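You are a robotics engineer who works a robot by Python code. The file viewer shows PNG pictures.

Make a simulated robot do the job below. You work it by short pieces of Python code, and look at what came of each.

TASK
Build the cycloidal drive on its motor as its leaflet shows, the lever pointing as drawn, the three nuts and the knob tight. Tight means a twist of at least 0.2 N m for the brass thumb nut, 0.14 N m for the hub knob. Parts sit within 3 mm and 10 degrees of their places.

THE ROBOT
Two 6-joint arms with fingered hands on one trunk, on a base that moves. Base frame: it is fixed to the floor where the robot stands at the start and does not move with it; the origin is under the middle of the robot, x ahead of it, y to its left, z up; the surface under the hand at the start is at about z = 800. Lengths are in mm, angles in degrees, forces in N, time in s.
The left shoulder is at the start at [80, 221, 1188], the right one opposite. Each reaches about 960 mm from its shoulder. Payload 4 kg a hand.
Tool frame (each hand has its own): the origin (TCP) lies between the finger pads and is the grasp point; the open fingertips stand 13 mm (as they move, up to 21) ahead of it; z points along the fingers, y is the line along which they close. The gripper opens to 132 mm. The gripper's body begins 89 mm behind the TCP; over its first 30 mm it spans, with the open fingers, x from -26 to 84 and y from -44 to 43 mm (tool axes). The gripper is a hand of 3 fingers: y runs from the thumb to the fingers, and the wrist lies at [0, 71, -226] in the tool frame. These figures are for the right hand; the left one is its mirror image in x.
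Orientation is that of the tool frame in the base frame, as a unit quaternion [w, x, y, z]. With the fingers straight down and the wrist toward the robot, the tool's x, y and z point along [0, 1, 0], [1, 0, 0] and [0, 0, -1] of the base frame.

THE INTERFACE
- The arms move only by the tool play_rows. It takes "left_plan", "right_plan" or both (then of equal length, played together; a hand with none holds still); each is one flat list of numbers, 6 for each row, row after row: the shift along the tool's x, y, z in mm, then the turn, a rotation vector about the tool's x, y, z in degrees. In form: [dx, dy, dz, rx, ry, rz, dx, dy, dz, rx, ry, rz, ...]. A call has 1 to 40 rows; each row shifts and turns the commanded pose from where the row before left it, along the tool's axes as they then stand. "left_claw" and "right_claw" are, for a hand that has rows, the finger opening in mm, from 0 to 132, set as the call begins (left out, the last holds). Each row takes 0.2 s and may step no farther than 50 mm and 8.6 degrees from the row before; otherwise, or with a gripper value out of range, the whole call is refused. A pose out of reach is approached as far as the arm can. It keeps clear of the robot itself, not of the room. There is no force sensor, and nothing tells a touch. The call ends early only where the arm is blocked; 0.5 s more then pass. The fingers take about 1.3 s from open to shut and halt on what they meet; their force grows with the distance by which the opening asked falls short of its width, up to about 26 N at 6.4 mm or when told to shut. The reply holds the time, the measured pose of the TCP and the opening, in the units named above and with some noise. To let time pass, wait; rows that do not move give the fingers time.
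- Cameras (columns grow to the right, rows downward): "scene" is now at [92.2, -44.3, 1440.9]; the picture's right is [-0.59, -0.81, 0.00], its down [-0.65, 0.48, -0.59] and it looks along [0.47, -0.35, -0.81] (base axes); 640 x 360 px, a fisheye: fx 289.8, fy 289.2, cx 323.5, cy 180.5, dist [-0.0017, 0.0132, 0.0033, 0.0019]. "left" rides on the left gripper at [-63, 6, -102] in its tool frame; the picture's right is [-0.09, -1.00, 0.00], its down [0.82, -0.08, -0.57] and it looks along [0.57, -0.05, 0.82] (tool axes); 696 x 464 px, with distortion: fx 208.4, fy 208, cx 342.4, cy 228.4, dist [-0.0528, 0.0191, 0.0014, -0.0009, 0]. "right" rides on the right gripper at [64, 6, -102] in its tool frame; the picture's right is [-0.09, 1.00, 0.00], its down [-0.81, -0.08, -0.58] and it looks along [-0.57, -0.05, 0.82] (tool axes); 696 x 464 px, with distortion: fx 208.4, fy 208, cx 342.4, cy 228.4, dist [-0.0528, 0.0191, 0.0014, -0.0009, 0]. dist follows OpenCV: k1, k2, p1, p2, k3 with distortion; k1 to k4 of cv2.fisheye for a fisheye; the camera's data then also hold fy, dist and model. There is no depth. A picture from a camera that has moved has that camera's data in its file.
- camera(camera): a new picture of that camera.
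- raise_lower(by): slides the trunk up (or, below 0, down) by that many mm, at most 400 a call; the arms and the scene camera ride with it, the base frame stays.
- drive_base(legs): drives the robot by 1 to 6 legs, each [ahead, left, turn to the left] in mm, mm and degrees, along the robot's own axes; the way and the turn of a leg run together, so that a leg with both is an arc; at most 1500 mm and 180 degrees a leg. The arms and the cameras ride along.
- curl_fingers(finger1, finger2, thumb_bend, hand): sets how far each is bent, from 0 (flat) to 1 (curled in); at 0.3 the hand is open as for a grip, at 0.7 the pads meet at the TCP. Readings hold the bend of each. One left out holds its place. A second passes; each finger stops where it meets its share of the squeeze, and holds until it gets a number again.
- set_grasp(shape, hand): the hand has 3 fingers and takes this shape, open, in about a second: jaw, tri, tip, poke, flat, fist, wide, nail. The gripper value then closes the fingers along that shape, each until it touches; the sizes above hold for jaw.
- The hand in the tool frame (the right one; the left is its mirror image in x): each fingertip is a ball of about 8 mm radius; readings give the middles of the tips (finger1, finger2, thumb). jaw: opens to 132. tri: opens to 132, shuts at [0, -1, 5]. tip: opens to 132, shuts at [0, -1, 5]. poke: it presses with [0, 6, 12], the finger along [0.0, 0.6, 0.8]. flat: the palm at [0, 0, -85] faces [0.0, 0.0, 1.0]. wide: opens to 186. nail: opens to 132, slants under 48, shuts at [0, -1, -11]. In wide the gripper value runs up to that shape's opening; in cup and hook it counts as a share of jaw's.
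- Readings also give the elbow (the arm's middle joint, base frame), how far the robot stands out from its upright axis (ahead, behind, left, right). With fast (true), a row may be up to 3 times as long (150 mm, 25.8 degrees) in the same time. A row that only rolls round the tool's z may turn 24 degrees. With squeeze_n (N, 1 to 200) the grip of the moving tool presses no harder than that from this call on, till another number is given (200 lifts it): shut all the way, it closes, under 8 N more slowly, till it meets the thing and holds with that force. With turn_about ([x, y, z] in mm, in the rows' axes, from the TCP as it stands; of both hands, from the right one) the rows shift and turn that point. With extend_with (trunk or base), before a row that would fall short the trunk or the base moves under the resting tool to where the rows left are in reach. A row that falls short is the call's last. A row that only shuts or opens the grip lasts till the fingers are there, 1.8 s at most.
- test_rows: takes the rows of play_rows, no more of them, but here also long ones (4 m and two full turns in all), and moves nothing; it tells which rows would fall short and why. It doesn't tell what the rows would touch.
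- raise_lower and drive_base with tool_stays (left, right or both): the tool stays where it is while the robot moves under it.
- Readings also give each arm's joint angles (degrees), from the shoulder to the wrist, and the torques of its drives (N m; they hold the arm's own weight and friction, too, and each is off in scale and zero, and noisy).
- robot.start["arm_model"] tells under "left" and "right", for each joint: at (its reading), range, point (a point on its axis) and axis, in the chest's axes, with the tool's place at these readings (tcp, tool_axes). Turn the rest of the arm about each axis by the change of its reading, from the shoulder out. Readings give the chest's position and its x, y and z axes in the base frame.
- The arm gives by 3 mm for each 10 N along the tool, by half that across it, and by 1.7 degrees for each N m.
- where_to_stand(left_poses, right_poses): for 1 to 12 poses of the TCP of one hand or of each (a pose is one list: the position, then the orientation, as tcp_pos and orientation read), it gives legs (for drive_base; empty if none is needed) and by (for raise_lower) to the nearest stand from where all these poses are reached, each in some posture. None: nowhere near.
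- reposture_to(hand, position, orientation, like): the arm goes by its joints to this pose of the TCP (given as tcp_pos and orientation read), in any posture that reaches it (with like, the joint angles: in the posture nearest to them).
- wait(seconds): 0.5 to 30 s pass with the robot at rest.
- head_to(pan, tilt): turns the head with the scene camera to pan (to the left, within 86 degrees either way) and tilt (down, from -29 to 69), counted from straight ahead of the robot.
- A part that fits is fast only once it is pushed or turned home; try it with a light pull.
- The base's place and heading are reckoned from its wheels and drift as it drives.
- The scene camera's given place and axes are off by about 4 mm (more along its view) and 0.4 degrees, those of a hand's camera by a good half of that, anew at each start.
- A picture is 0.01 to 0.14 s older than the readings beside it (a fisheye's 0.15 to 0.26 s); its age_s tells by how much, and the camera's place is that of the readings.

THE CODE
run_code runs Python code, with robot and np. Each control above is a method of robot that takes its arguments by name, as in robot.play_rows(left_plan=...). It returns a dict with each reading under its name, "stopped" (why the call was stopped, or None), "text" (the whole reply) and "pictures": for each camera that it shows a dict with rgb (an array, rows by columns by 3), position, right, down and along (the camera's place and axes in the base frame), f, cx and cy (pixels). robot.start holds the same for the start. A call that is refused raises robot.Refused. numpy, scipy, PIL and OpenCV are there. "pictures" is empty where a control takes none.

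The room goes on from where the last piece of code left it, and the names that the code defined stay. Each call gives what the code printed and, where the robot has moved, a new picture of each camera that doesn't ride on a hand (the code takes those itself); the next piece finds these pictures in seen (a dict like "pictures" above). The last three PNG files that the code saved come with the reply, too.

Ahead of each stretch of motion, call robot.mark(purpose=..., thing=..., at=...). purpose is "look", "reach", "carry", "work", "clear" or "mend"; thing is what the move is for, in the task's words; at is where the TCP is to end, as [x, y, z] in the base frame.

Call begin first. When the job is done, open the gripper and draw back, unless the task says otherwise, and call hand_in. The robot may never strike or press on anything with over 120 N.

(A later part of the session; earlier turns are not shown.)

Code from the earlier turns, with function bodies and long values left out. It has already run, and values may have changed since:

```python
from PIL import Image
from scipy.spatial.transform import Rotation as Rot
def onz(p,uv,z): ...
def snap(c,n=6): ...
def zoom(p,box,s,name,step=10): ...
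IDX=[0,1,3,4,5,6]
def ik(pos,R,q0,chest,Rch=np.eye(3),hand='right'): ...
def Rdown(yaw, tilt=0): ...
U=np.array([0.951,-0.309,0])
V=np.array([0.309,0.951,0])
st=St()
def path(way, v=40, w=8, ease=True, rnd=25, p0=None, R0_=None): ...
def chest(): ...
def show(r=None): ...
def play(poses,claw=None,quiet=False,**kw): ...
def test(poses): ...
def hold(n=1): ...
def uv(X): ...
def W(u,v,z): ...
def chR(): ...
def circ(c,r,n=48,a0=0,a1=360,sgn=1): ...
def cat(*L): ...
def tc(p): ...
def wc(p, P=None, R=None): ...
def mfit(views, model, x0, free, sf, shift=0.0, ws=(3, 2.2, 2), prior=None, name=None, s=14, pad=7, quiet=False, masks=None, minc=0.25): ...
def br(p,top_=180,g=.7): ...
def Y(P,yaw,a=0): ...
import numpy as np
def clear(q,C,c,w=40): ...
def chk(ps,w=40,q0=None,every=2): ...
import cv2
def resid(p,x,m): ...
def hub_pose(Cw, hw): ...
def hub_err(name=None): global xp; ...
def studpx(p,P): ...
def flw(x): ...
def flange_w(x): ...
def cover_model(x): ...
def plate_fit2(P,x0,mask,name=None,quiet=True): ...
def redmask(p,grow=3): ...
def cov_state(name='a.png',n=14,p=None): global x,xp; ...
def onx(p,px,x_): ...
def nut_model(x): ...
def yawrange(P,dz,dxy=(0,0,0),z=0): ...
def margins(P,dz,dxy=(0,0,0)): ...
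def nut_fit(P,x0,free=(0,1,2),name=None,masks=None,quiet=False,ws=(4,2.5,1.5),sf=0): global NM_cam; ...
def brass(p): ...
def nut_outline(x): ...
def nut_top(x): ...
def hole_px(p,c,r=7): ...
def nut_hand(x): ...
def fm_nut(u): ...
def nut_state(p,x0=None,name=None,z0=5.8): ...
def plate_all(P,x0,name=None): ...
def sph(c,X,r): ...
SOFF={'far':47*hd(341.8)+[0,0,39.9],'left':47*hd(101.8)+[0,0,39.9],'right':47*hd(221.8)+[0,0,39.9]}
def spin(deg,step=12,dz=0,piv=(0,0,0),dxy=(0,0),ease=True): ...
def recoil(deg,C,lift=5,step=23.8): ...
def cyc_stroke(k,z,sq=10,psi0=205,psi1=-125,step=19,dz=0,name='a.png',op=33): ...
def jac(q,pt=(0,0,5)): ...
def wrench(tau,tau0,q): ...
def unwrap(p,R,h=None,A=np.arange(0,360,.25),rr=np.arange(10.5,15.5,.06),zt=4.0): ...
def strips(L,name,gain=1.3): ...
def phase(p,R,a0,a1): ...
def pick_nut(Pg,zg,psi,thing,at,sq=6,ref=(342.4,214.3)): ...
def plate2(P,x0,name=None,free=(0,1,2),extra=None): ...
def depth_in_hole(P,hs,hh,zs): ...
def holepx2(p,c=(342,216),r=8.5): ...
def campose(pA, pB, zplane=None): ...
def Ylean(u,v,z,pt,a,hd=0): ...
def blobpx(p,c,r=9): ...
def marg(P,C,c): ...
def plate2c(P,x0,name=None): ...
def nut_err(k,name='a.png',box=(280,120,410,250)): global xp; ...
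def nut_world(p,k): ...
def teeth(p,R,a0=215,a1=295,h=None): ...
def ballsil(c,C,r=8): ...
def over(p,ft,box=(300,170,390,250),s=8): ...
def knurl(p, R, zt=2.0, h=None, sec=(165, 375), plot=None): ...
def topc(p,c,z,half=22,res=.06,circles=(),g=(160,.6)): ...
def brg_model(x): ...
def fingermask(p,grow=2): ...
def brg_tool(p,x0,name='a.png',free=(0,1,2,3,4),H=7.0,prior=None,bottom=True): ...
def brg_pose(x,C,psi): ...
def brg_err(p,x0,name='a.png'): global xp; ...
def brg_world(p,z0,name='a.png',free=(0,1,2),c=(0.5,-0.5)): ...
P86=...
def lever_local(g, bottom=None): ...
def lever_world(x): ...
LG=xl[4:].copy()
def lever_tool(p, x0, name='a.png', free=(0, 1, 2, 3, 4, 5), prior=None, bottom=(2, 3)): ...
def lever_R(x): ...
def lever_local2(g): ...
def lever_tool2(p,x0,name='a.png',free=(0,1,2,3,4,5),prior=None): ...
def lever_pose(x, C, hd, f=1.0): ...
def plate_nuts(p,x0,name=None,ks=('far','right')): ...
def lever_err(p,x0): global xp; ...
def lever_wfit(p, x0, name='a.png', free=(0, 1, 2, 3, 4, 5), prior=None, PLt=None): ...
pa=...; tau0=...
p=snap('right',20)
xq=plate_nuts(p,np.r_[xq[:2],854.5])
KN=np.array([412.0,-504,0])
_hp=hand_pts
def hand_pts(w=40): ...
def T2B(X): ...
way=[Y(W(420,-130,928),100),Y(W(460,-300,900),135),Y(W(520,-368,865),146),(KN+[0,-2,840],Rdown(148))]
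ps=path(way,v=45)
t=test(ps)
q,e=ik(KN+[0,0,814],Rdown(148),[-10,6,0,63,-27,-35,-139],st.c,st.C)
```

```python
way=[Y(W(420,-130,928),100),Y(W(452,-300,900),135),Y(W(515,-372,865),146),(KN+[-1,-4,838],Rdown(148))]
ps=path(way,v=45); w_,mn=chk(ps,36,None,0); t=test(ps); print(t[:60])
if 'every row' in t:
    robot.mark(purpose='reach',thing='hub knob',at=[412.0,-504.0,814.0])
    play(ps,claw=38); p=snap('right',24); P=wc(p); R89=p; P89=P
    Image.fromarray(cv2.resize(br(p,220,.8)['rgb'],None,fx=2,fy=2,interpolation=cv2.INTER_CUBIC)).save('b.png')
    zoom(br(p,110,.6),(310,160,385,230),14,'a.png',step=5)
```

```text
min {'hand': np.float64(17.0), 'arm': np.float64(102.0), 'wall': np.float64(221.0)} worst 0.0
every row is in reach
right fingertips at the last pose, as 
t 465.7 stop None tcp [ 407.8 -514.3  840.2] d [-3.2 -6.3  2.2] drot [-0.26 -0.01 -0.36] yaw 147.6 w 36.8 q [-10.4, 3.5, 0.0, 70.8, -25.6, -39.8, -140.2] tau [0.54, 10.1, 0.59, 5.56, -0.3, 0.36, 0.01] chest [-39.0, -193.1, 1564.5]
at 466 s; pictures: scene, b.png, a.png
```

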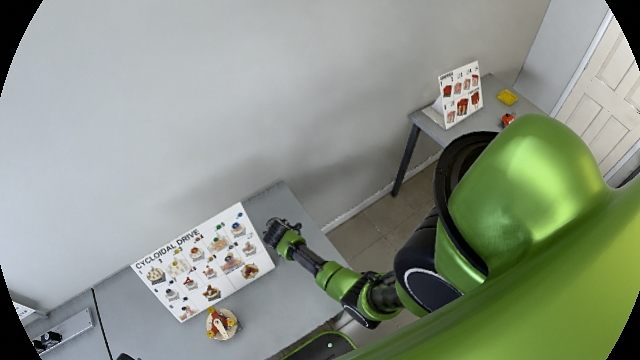

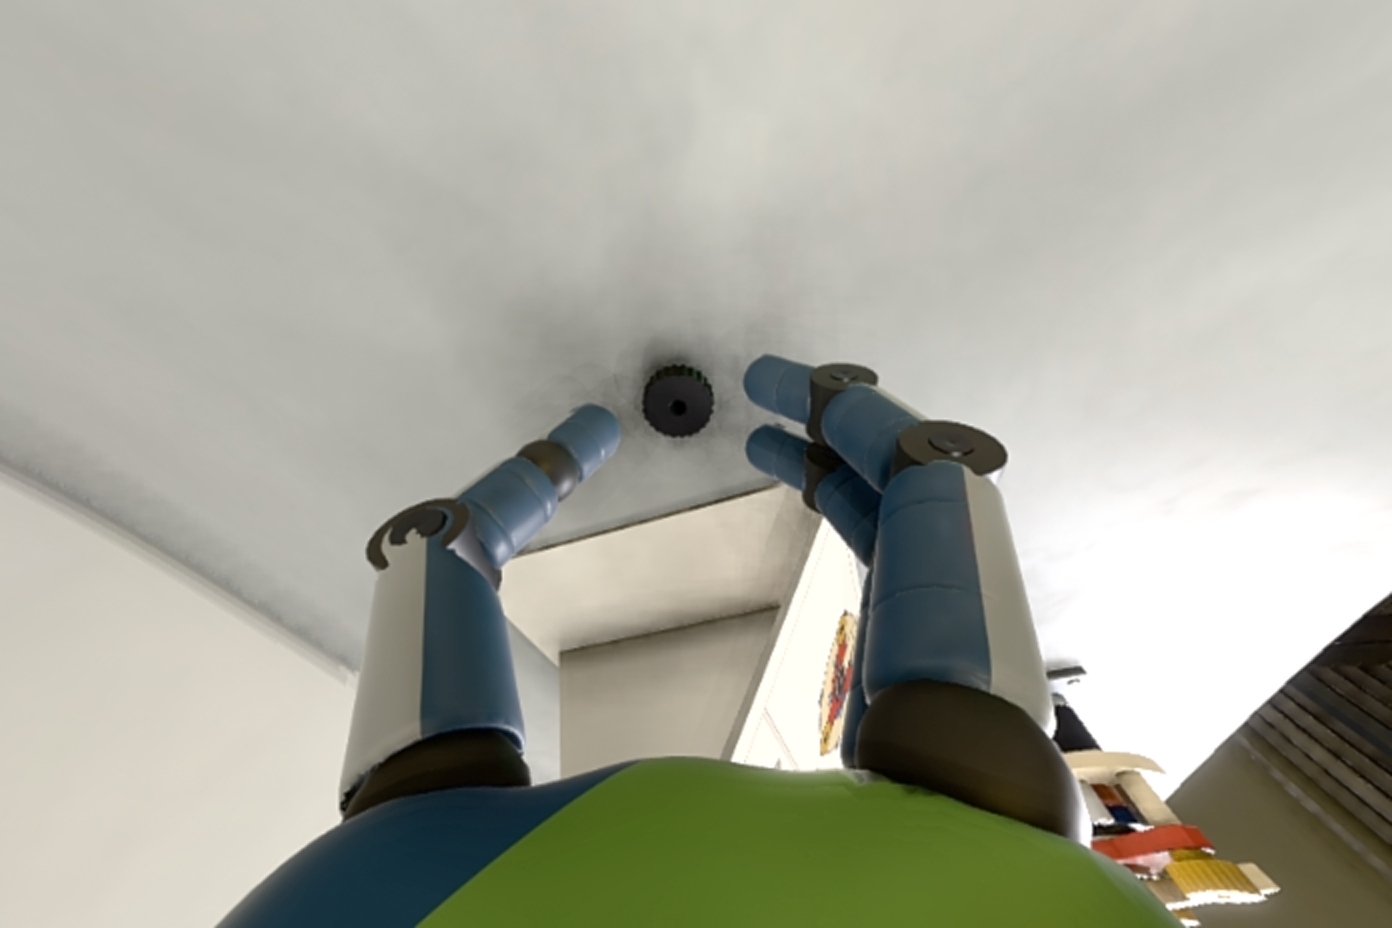

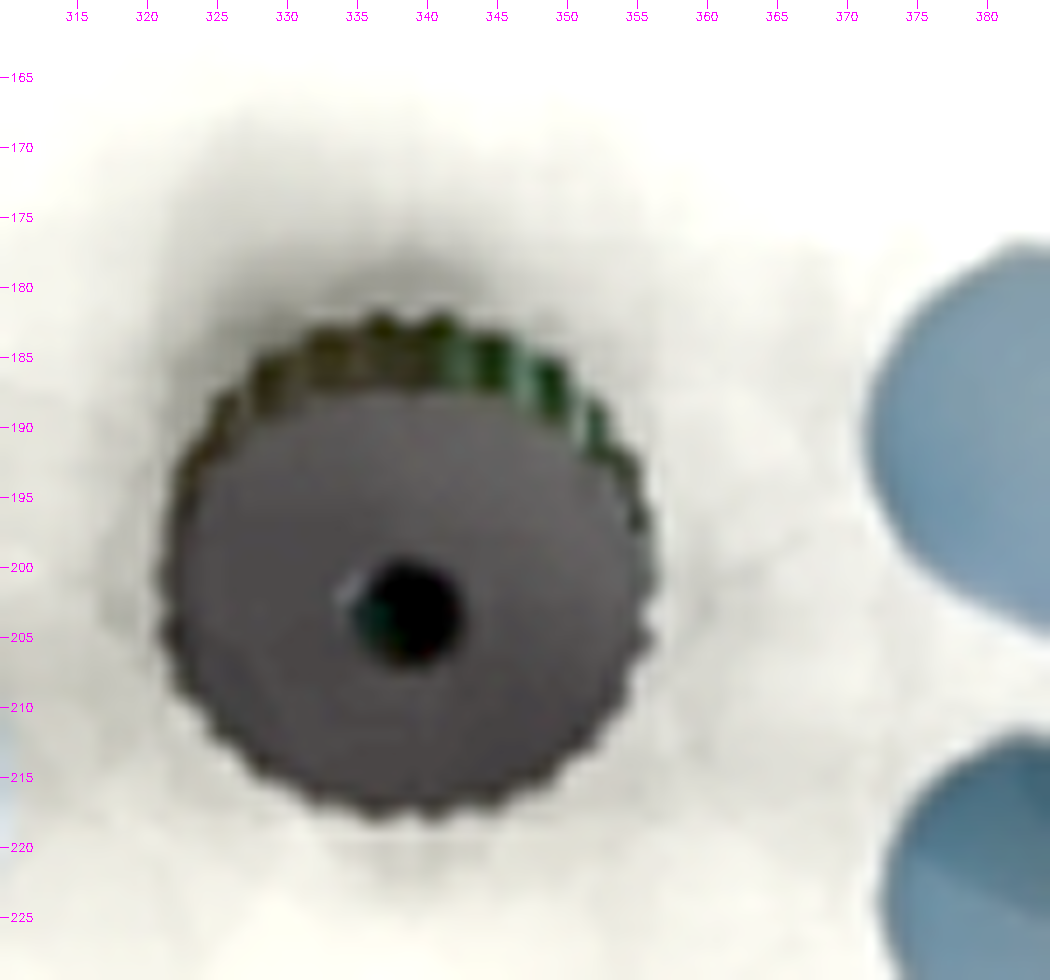

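```python
X=onz(P,np.array([338.7,203.3]),806.5); xk=nut_fit(P,np.r_[X[:2],806.5,12.6,3.0,9.],free=(0,1,3,4,5),name='a.png',masks=lambda u:np.ones(len(u),bool)); print(xk)
Kg=xk[:2]-st.R[:2,1]*0.5
ps=path([(np.r_[Kg,822],st.R),(np.r_[Kg,812.4],st.R)],v=8); w_,mn=chk(ps,36,None,0)
if mn['hand']>8:
    play(ps); p=snap('right',16); c=tc(p)
    def knob_tool(p,x0,name='a.png',free=(0,1,2),prior=None):
        c=tc(p); cam=np.array(c['position'])
        def m(x):
            R=Rot.from_rotvec(np.radians([x[3],x[4],0])).as_matrix(); X,N=cat(circ([0,0,0],KR,60,100,260),circ([0,0,KH],KR,40,-75,75),circ([0,0,0],KHOLE,20,sgn=-1)); return X@R.T+x[:3],N@R.T
        x=np.r_[x0,0,0][:5]
        for i in range(2): x=mfit([c],m,x,list(free),0,ws=(3,2,1.5) if i==0 else (2,1.5),name=name,s=18,masks=[fingermask(p)],prior=prior,quiet=i==0)
        return x
    KR,KHOLE,KH=xk[3],xk[4],xk[5]; xt=knob_tool(p,[0,.5,6.5],'b.png')
```

```text
fit [ 417.11 -503.95  806.5    12.76    3.13    9.55] sd [0.06 0.06 0.06 0.07 0.37] n [84] med 0.19
[ 417.11 -503.95  806.5    12.76    3.13    9.55]
min {'hand': np.float64(14.0), 'arm': np.float64(84.0), 'wall': np.float64(216.0)} worst 0.0
t 467.1 stop None tcp [ 416.1 -510.3  815.3] d [-1.4 -6.1  2.9] drot [-0.26 -0.01 -0.2 ] yaw 147.8 w 37.0 q [-11.1, 6.6, 0.0, 62.6, -29.2, -35.5, -135.4] tau [0.78, 10.43, 0.45, 4.72, -0.14, 0.47, 0.12] chest [-38.8, -193.0, 1564.6]
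fit [1.03 1.67 6.34 0.   0.  ] sd [0.11 0.03 0.18] n [107] med 0.22
at 467 s; pictures: scene, a.png, b.png
```

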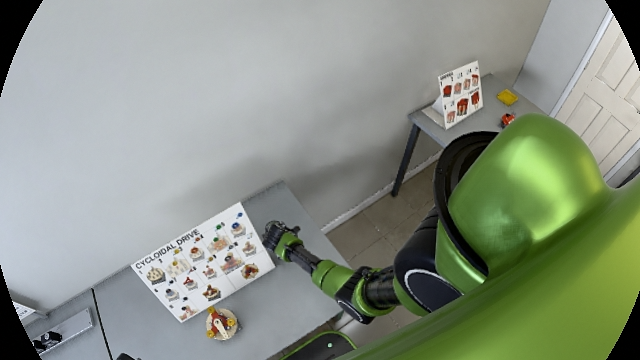

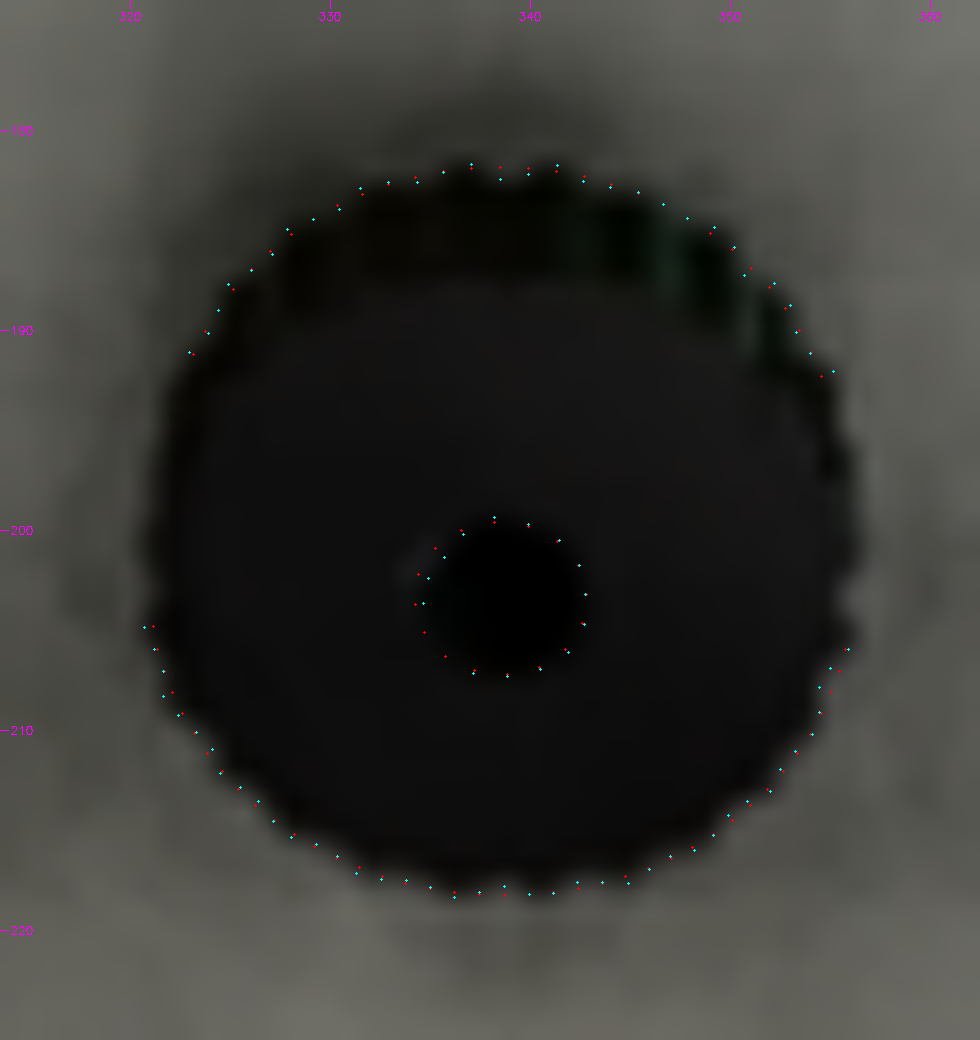

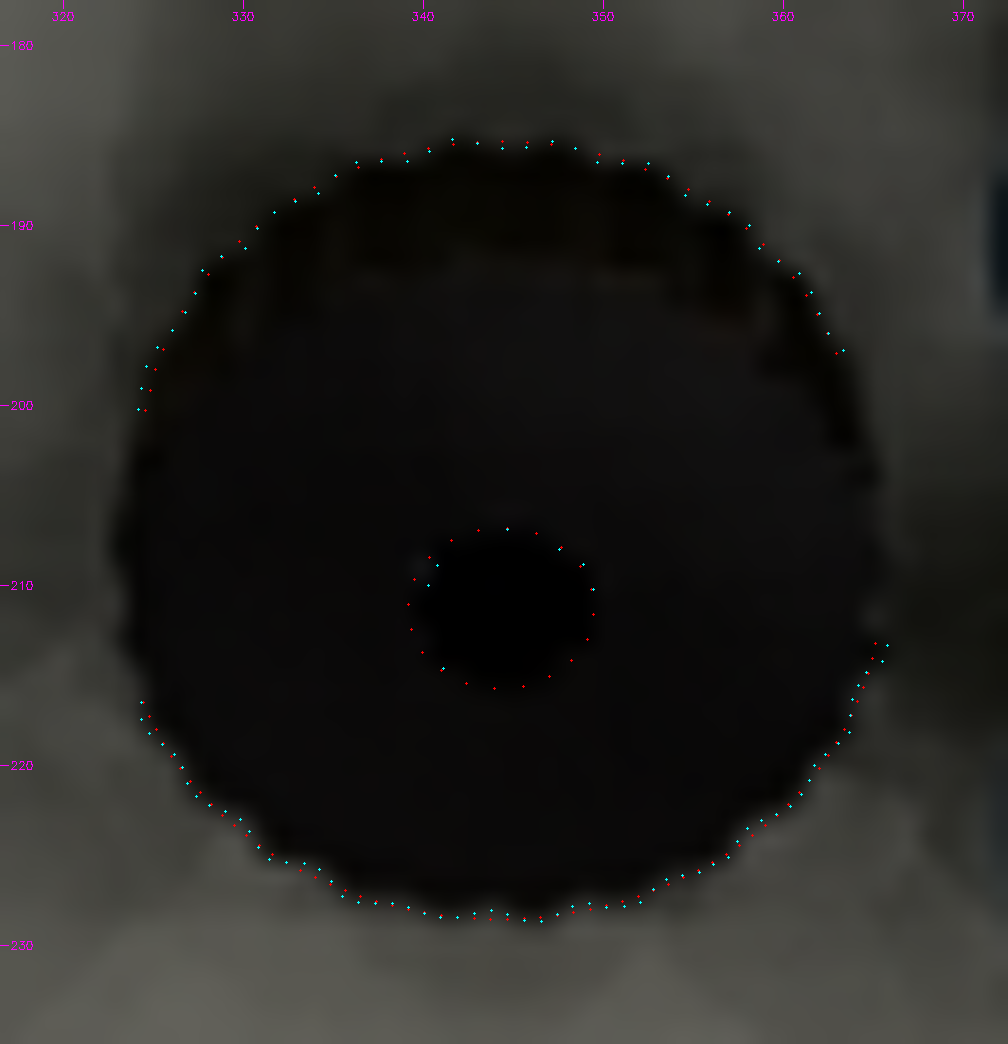

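```python
play([(st.p+st.R@[1.4,1.1,0.3],st.R)],quiet=True)
play(hold(3),claw=0,squeeze_n=6); p1=snap('right',12); print(st.r['right_fingertips']); x1=knob_tool(p1,xt,None)
robot.mark(purpose='carry',thing='hub knob',at=[375.0,-148.5,922.0])
play(path([(st.p+[0,0,16],st.R)],v=8)); p2=snap('right',20); print(st.r['right_fingertips']); x2=knob_tool(p2,x1,'a.png',free=(0,1,2,3,4),prior={2:(x1[2],.5)})
Image.fromarray(np.hstack([zoom(br(q,110,.6),(305,175,385,245),9,None,step=5) for q in (p1,p2)])).save('b.png')
```

```text
t 469.5 stop None tcp [ 413.5 -511.5  813.7] d [-2.4 -6.7  1.6] drot [-0.26 -0.01 -0.2 ] yaw 147.8 w 19.6 q [-10.9, 6.4, 0.0, 62.8, -29.0, -35.4, -135.7] tau [0.77, 9.45, 0.39, 4.57, -0.11, 0.11, -0.05] chest [-38.7, -193.0, 1564.5]
[[12.9, 17.5, 4.8], [-12.5, 16.8, 5.3], [0.0, -18.3, 4.1]]
fit [-0.92  0.63  6.12  0.    0.  ] sd [0.17 0.08 0.28] n [65] med 0.23
t 471.4 stop None tcp [ 413.7 -510.1  829.2] d [-2.2 -5.3  1.1] drot [-0.26 -0.01 -0.26] yaw 147.7 w 19.4 q [-11.0, 5.1, 0.0, 67.0, -27.3, -38.1, -137.8] tau [0.81, 10.56, 0.56, 5.74, -0.3, 0.36, 0.02] chest [-36.9, -193.1, 1565.9]
[[12.9, 17.5, 4.8], [-12.5, 16.8, 5.3], [0.0, -18.3, 4.1]]
fit [-1.08  0.99  6.29  3.19  0.11] sd [0.14 0.06 0.28 0.71 0.66] n [78] med 0.2
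at 471 s; pictures: scene, a.png, b.png
```

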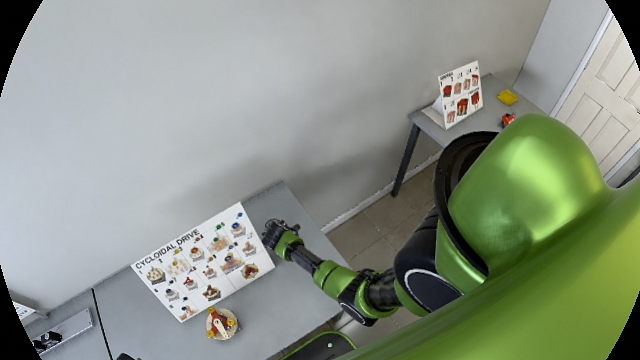

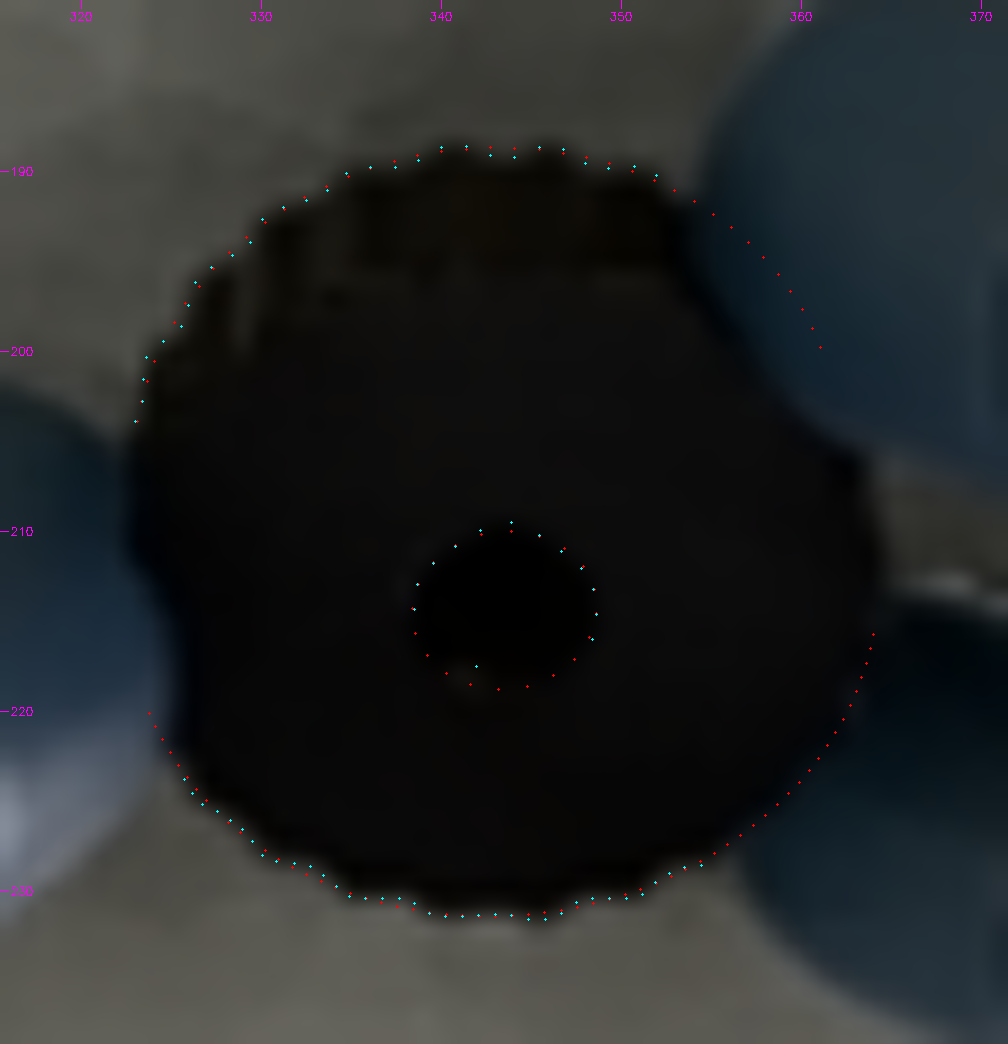

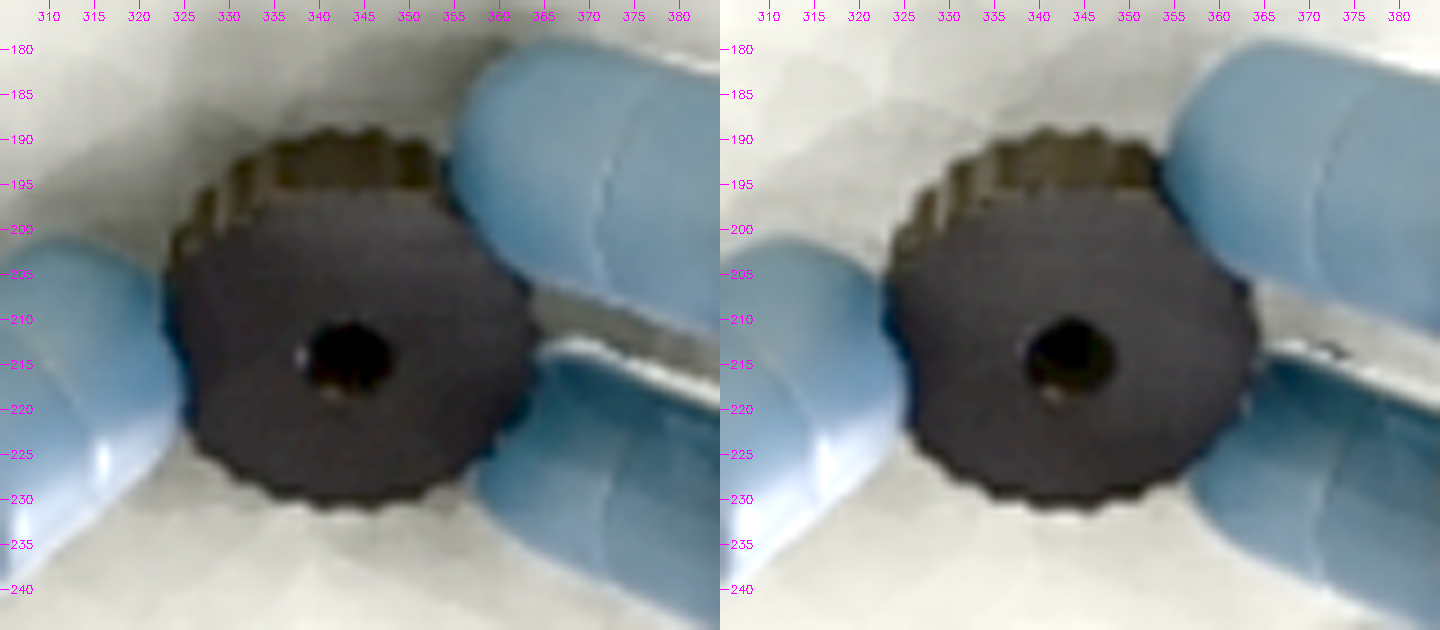

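```python
st.C,st.c=chR(),chest(); HB=np.array([374.8,-148.6,0])
print([marg(HB+[0,0,z],st.C,st.c) for z in (910,914,918,923)])
NB=np.array([0.15,0.5,13.3])
way=[Y(W(510,-375,850),149),Y(W(440,-300,885),165),Y(W(410,-130,935),192),(HB+[0,-3,934],Rdown(202)),(HB+[0,0,927],Rdown(203))]
ps=path(way,v=45); w_,mn=chk(ps,20,None,2); t=test(ps); print(t[:60])
if 'every row' in t and mn['hand']>10:
    play(ps); p=snap('right',20); P=wc(p); print(st.r['right_fingertips']); x3=knob_tool(p,x2,None,free=(0,1,2,3,4),prior={2:(x2[2],.5)})
    xp=plate2c(P,np.array([374.8,-148.6,855,55])); xp=plate2c(P,xp,'a.png'); print(xp,(st.p+st.R@NB-xp[:3]).round(2))
    zoom(br(p,200,.8),(260,120,430,290),6,'b.png')
```

```text
[(-111, 35, 0), (-112, 37, 0), (-113, 39, 0), (-114, 41, 0)]
0 [ 535. -361.  837.] 166 [ -11.    2.   72.  -25.  -39. -141.] e 0.0 j 5 [23, 113, 234]
2 [ 478. -340.  866.] 174 [ -15.   -8.   88.  -19.  -43. -150.] e 0.0 j 6 [32, 176, 291]
4 [ 436. -278.  891.] 186 [ -26.  -13.   96.  -17.  -47. -153.] e 0.0 j 6 [61, 222, 333]
6 [ 422. -201.  914.] 199 [ -37.  -10.   97.  -15.  -50. -156.] e 0.0 j 5 [85, 243, 347]
8 [ 410. -123.  934.] 211 [ -46.   -4.   95.  -12.  -53. -160.] e 0.0 j 4 [109, 259, 360]
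10 [404. -41. 934.] 219 [ -53.    5.   86.  -12.  -52. -161.] e 0.0 j 5 [117, 259, 358]
11 [402. -26. 927.] 221 [ -54.    6.   82.  -11.  -50. -162.] e 0.0 j 3 [115, 255, 358]
min {'hand': np.float64(23.0), 'arm': np.float64(113.0), 'wall': np.float64(234.0)} worst 0.0
every row is in reach
right fingertips at the last pose, as 
t 474.3 stop None tcp [ 372.  -153.2  926.7] d [-2.8 -4.6 -0.3] drot [-0.35  0.09 -0.32] yaw 202.7 w 19.4 q [-53.9, 6.0, 0.0, 83.1, -11.4, -50.6, -162.4] tau [0.99, 11.06, 0.27, 6.7, -0.06, 0.5, -0.04] chest [-37.9, -193.5, 1566.4]
[[12.9, 17.5, 4.8], [-12.4, 16.4, 5.3], [0.0, -18.3, 4.1]]
fit [-1.18  0.6   6.22  1.28  1.02] sd [0.14 0.06 0.25 0.66 0.57] n [86] med 0.2
[ 376.9  -148.55  855.12   55.  ] [-2.5  -0.38 58.58]
at 474 s; pictures: scene, a.png, b.png
```

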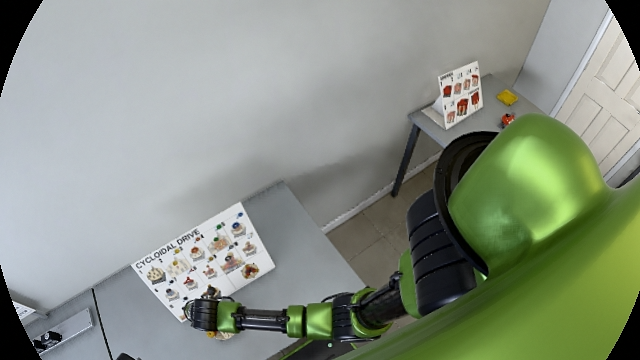

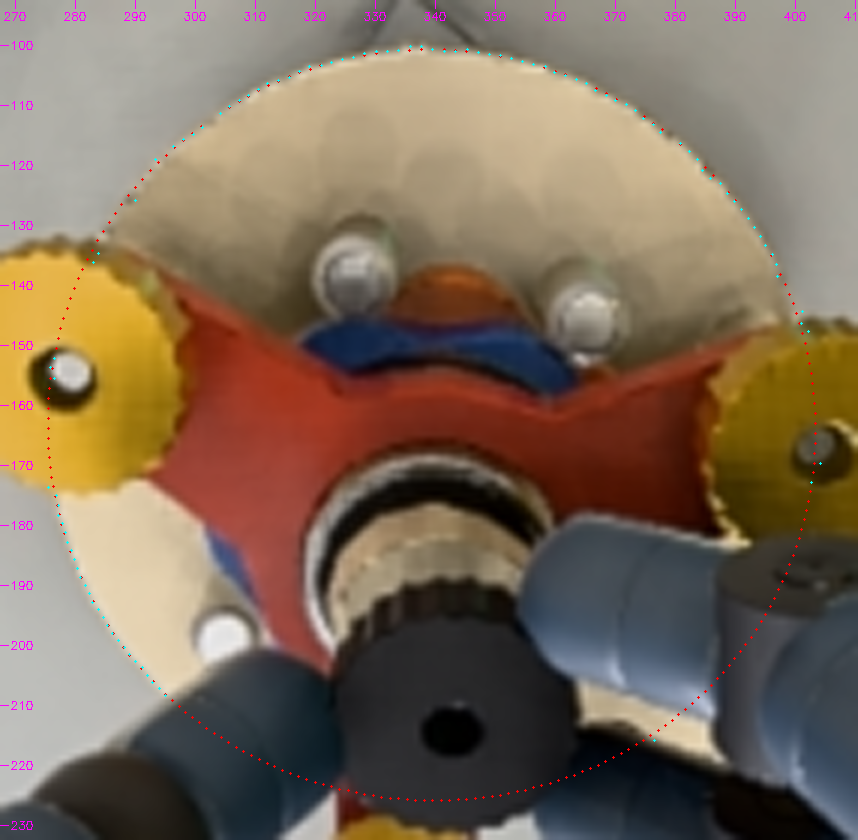

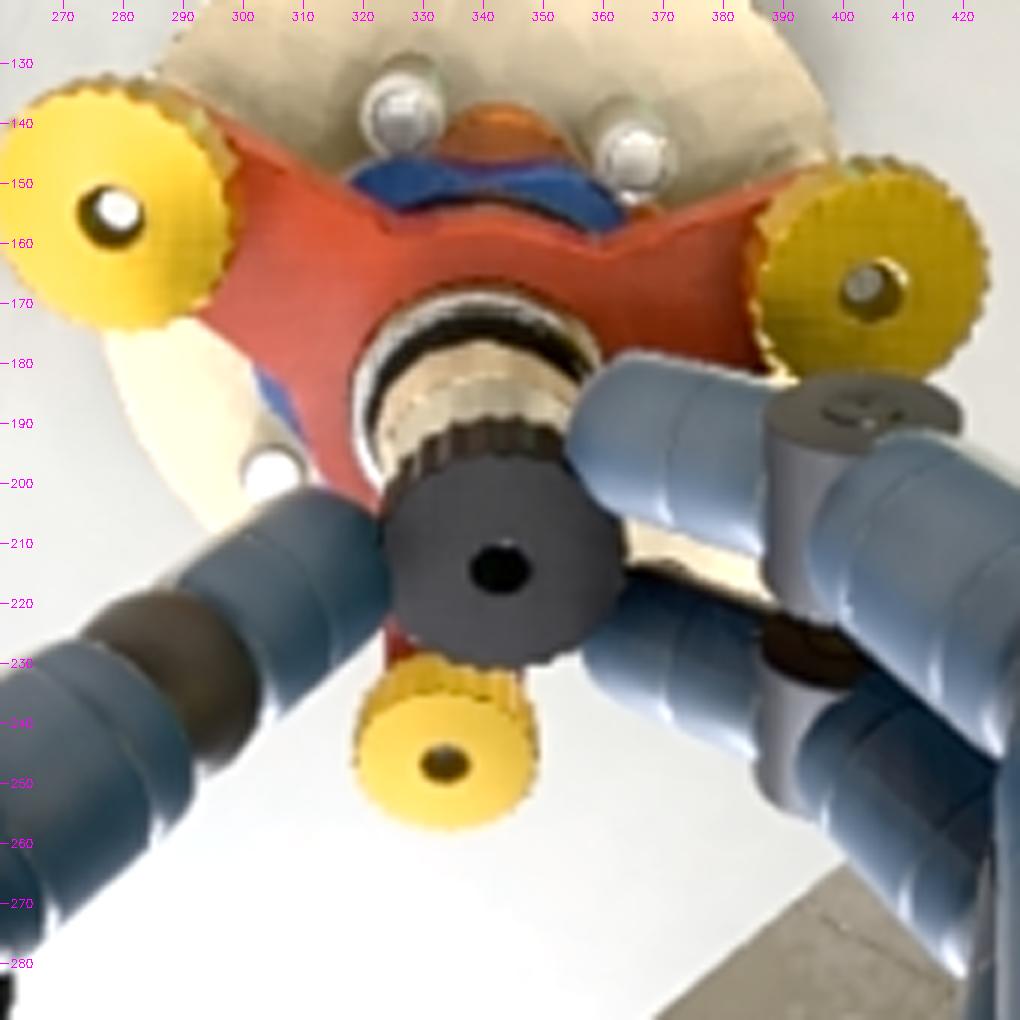

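```python
HOFF=np.array([-0.25,0.15,51.5]); SOFF['hub']=HOFF
def knob_err(name='a.png'):
    global xp
    p=snap('right',16); st.last=p; xa=plate2c(wc(p),xp); xb=plate_nuts(p,xa,None,ks=('far','right','left')); xp=np.r_[(xa[:3]+xb[:3])/2,55]
    x=knob_tool(p,x3,None,prior={2:(6.2,.01)}); nb=np.array([x[0]+1.1,x[1]-.1,13.3])
    e=st.p+st.R@nb-(xp[:3]+HOFF); print('plates',xa[:3].round(2),xb[:3].round(2),'knob bottom - stud top',e.round(2))
    if name: zoom(br(p,160,.7),(300,160,400,250),10,name)
    return e
e=knob_err(None)
robot.mark(purpose='carry',thing='hub knob',at=[float(st.p[0]-e[0]),float(st.p[1]-e[1]),918.0])
play([(st.p-[e[0],e[1],2],st.R),(st.p-[e[0],e[1],e[2]-2.2],st.R)]); e=knob_err()
```

```text
fit [ 376.84 -148.54  854.27   -0.04   43.04] sd [0.03 0.03 0.28 0.04 0.27] n [253] med 0.27
fit [-1.17  0.61  6.2   1.28  1.02] sd [0.03 0.04 0.01] n [86] med 0.19
plates [ 376.91 -148.55  855.11] [ 376.84 -148.54  854.27] knob bottom - stud top [-2.32 -0.34  7.51]
t 475.2 stop None tcp [ 376.  -153.1  921.5] d [-1.1 -4.8 -0.2] drot [-0.16 -0.03 -0.32] yaw 202.7 w 19.4 q [-53.6, 6.5, 0.0, 81.5, -11.4, -49.4, -162.4] tau [1.34, 11.79, 0.6, 6.14, -0.12, 0.5, -0.07] chest [-37.8, -193.3, 1566.4]
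fit [ 375.88 -148.67  853.46    0.07   43.86] sd [0.03 0.02 0.36 0.04 0.36] n [249] med 0.27
fit [-1.33  0.61  6.2   1.28  1.02] sd [0.04 0.04 0.01] n [73] med 0.28
plates [ 375.98 -148.7   855.02] [ 375.88 -148.67  853.46] knob bottom - stud top [0.88 0.29 2.65]
at 475 s; pictures: scene, a.png
```

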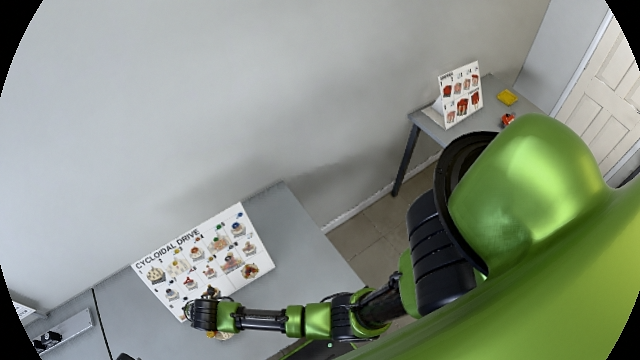

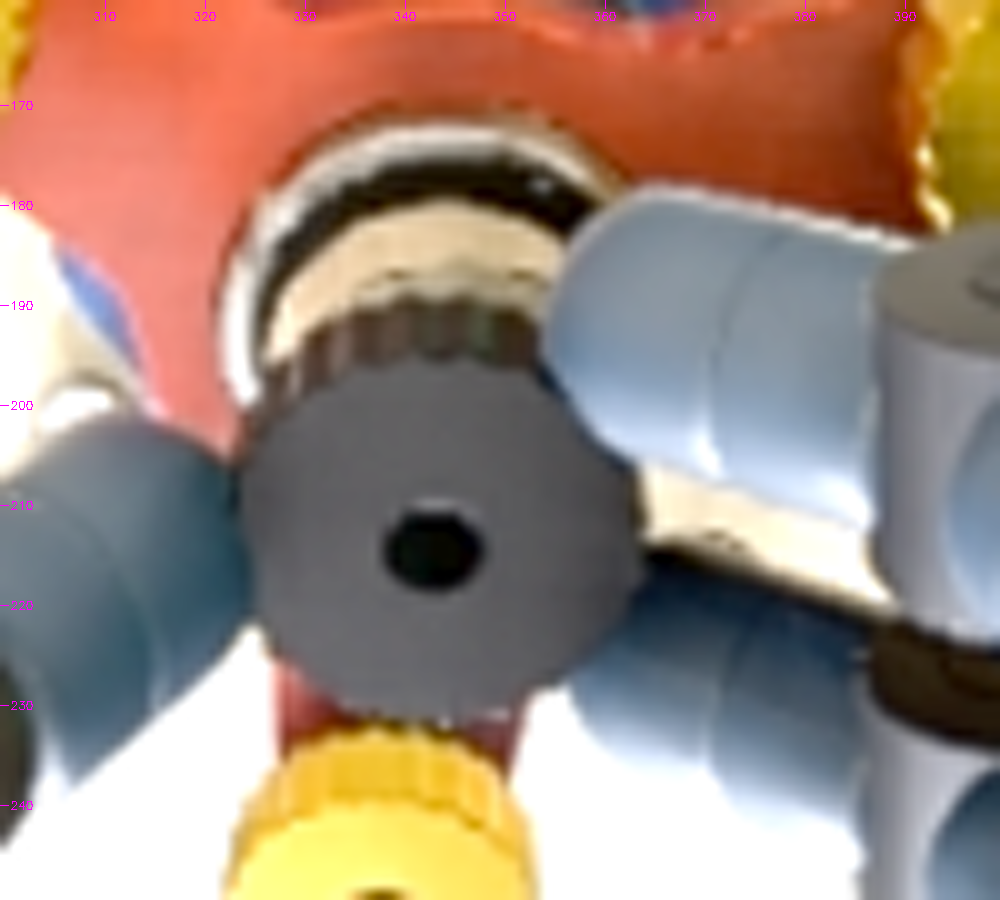

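```python
pa=st.last
play([(st.p+[-0.8,-0.3,-1.0],st.R),(st.p+[-0.8,-0.3,-2.6],st.R),(st.p+[-0.8,-0.3,-4.0],st.R)]); e=knob_err(None); print(st.r['right_fingertips'])
Image.fromarray(np.hstack([zoom(br(q,160,.7),(305,165,385,245),9,None,step=5) for q in (pa,st.last)])).save('a.png')
```

```text
t 476.2 stop None tcp [ 375.1 -154.2  917.9] d [-1.2 -5.6  0.2] drot [-0.16 -0.03 -0.32] yaw 202.7 w 19.4 q [-53.7, 6.4, 0.0, 81.0, -11.6, -48.8, -162.2] tau [1.06, 10.78, 0.37, 6.4, -0.12, 0.44, -0.06] chest [-37.8, -193.2, 1566.4]
fit [ 375.91 -148.93  853.92    0.02   43.21] sd [0.03 0.02 0.3  0.04 0.3 ] n [238] med 0.26
fit [-1.3   0.59  6.2   1.28  1.02] sd [0.04 0.04 0.01] n [75] med 0.33
plates [ 375.94 -148.95  854.77] [ 375.91 -148.93  853.92] knob bottom - stud top [ 0.12  0.22 -1.45]
[[12.9, 17.5, 4.8], [-12.4, 16.4, 5.3], [0.0, -18.3, 4.1]]
at 476 s; pictures: scene, a.png
```

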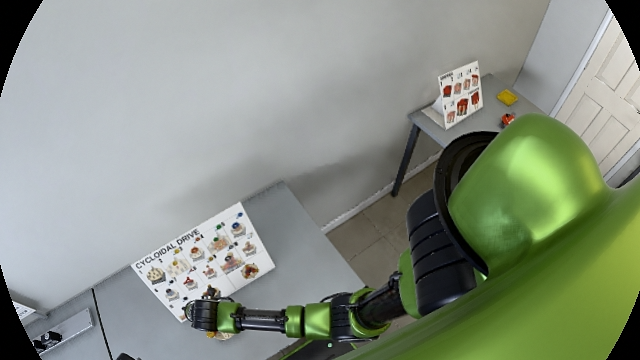

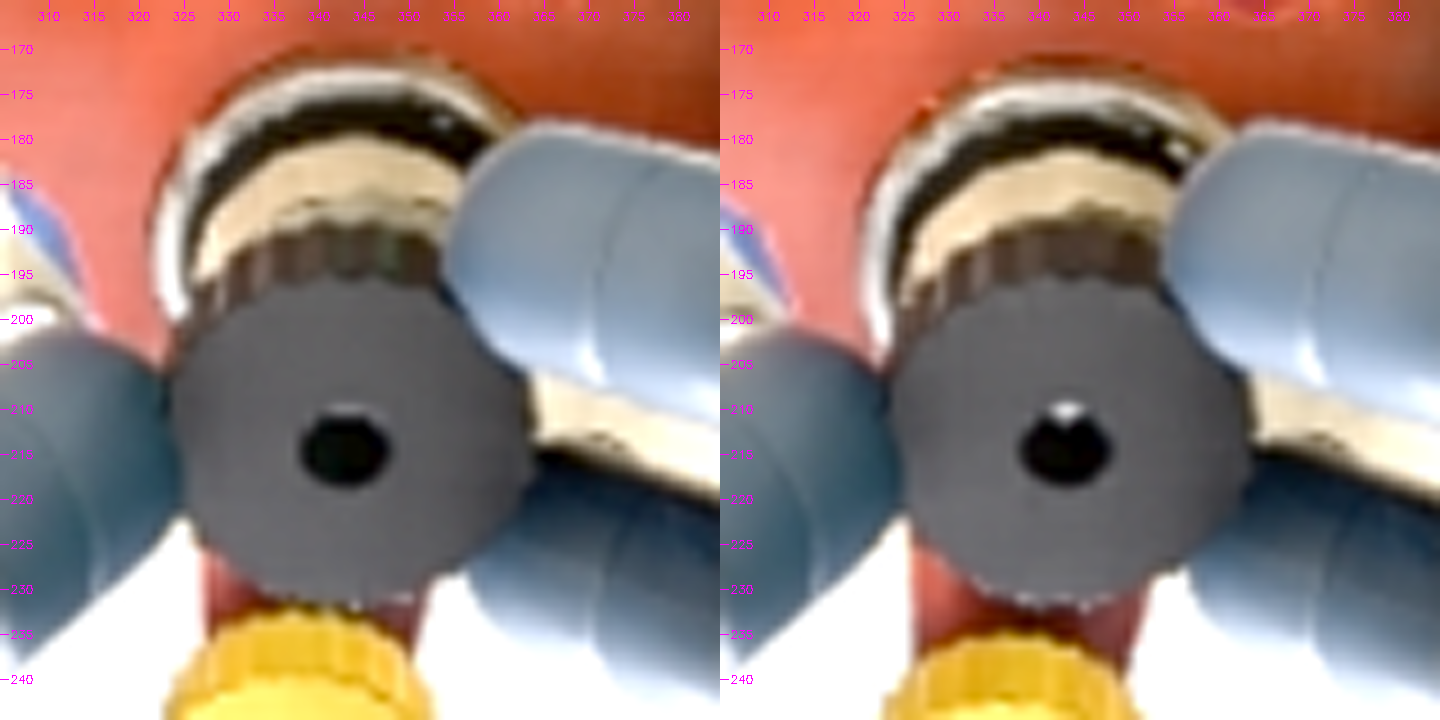

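```python
import inspect
print(LG, SOFF, HOFF, KR,KH,KHOLE)
p=snap('right',12); Image.fromarray(cv2.resize(br(p,200,.8)['rgb'],None,fx=2,fy=2,interpolation=cv2.INTER_CUBIC)).save('a.png'); e=knob_err('b.png'); show()
s=snap('scene',6); Image.fromarray(cv2.resize(s['rgb'],None,fx=2,fy=2,interpolation=cv2.INTER_CUBIC)).save('c.png')
```

```text
[11.93  7.34 56.   41.9  54.    1.97  6.05  7.  ] {'far': array([ 44.65, -14.68,  39.9 ]), 'left': array([-9.61, 46.01, 39.9 ]), 'right': array([-35.04, -31.33,  39.9 ]), 'hub': array([-0.25,  0.15, 51.5 ])} [-0.25  0.15 51.5 ] 12.762059196061317 9.554888252695905 3.1334766807980476
fit [ 375.92 -148.92  853.95    0.03   43.2 ] sd [0.03 0.02 0.3  0.04 0.29] n [234] med 0.26
fit [-1.29  0.59  6.2   1.28  1.02] sd [0.04 0.04 0.01] n [76] med 0.33
plates [ 375.95 -148.95  854.77] [ 375.92 -148.92  853.95] knob bottom - stud top [ 0.11  0.21 -1.47]
t 476.2 stop None tcp [ 375.1 -154.2  917.9] d [-1.2 -5.6  0.2] drot [-0.16 -0.03 -0.32] yaw 202.7 w 19.4 q [-53.7, 6.4, 0.0, 81.0, -11.6, -48.8, -162.2] tau [1.06, 10.78, 0.37, 6.4, -0.12, 0.44, -0.06] chest [-37.8, -193.2, 1566.4]
at 476 s; pictures: a.png, b.png, c.png
```

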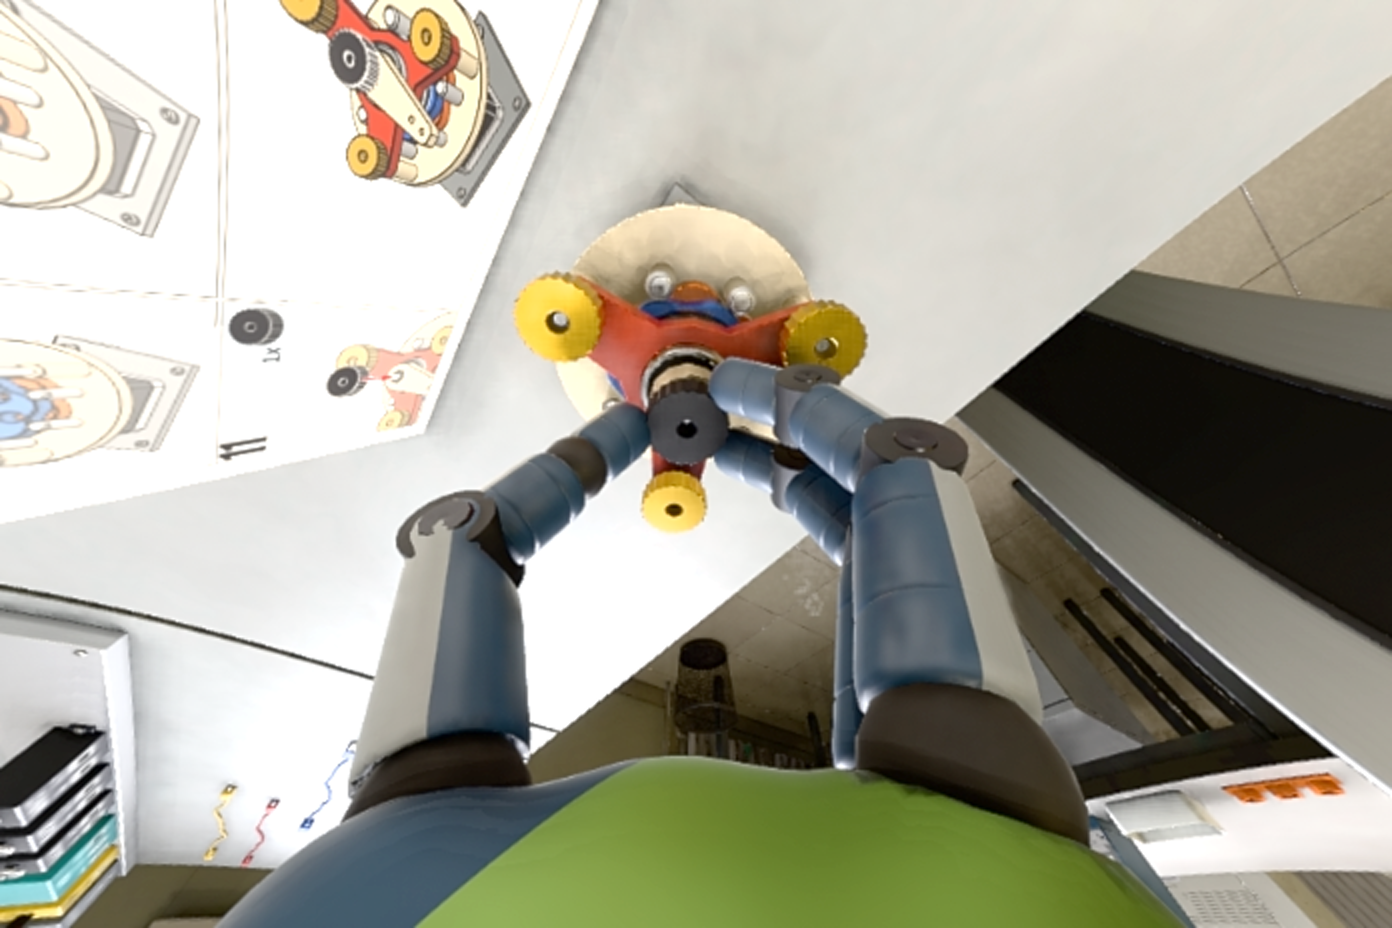

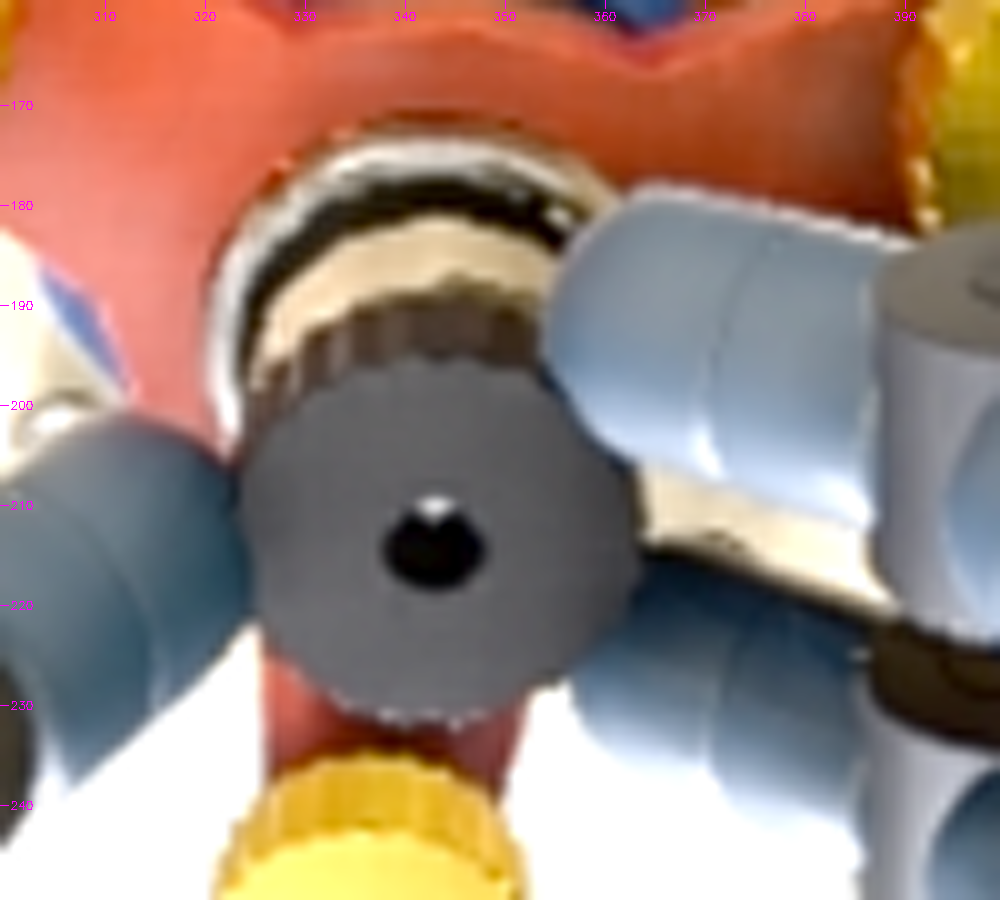

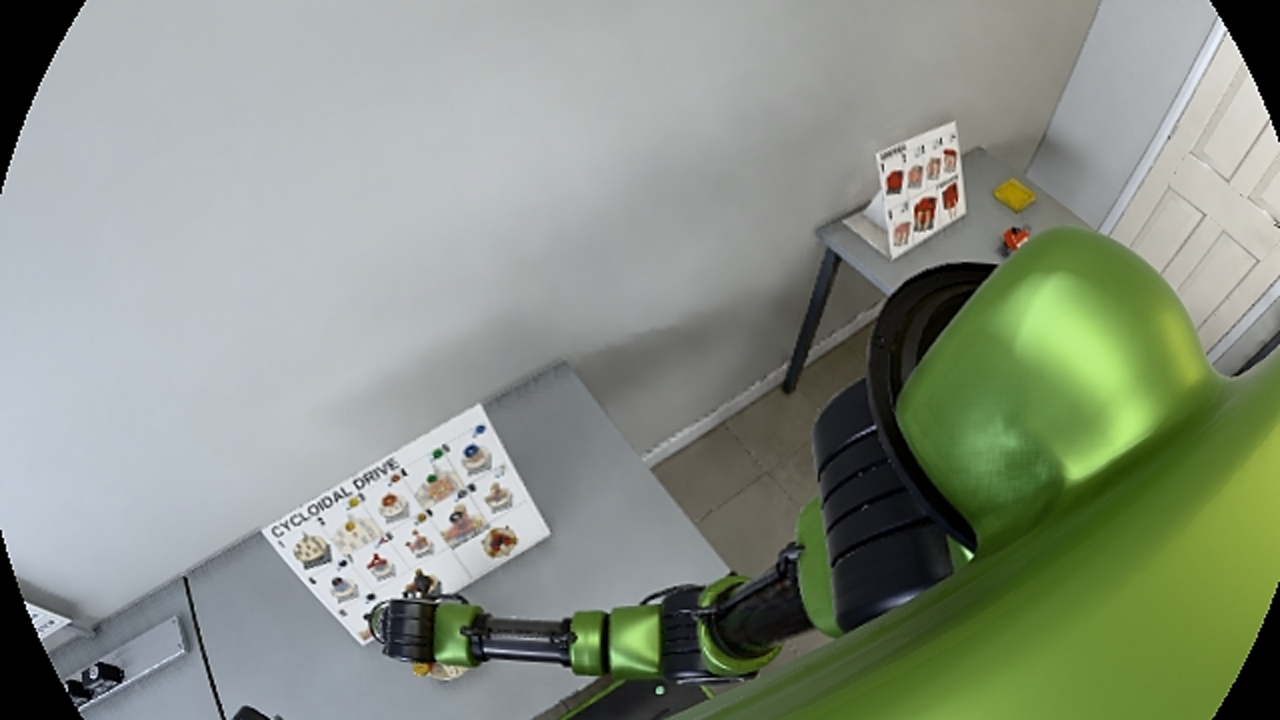

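```python
ps=spin(-328,13,dz=-1.6,piv=(0,0.3,0)); t=test(ps); print(t[:200])
if 'every row' in t:
    robot.mark(purpose='work',thing='hub knob',at=[float(v) for v in ps[-1][0]])
    st.pre=st.last
    play(ps,claw=0,squeeze_n=8); print(st.r['right_fingertips'])
    p=snap('right',14); st.last=p; P=wc(p); xq=plate2c(P,xp); print(xq.round(2))
    x=knob_tool(p,x3,'c.png'); print(x.round(2))
    Image.fromarray(np.hstack([zoom(br(q,160,.7),(305,165,385,245),9,None,step=5) for q in (st.pre,st.last)])).save('a.png')
    zoom(br(p,200,.8),(240,80,460,280),5,'b.png')
```

```text
every row is in reach
right fingertips at the last pose, as now bent (base frame): [[375.0, -174.0, 910.0], [356.0, -159.0, 910.0], [385.0, -138.0, 911.0]]
t 482.0 stop None tcp [ 375.6 -152.9  916. ] d [-0.6 -4.5 -0.1] drot [-0.03 -0.11 -0.53] yaw 234.5 w 18.7 q [-48.4, 7.1, 0.0, 79.7, 19.4, -51.0, 148.9] tau [0.92, 11.77, 0.33, 6.63, -0.15, 0.78, -0.13] chest [-38.4, -193.4, 1566.4]
[[12.1, 15.9, 5.3], [-12.1, 17.0, 5.0], [-0.2, -18.1, 2.9]]
[ 375.72 -149.04  854.46   55.  ]
fit [-1.83  0.83  6.43  1.28  1.02] sd [0.16 0.07 0.26] n [80] med 0.24
[-1.83  0.83  6.43  1.28  1.02]
at 482 s; pictures: scene, c.png, a.png, b.png
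```

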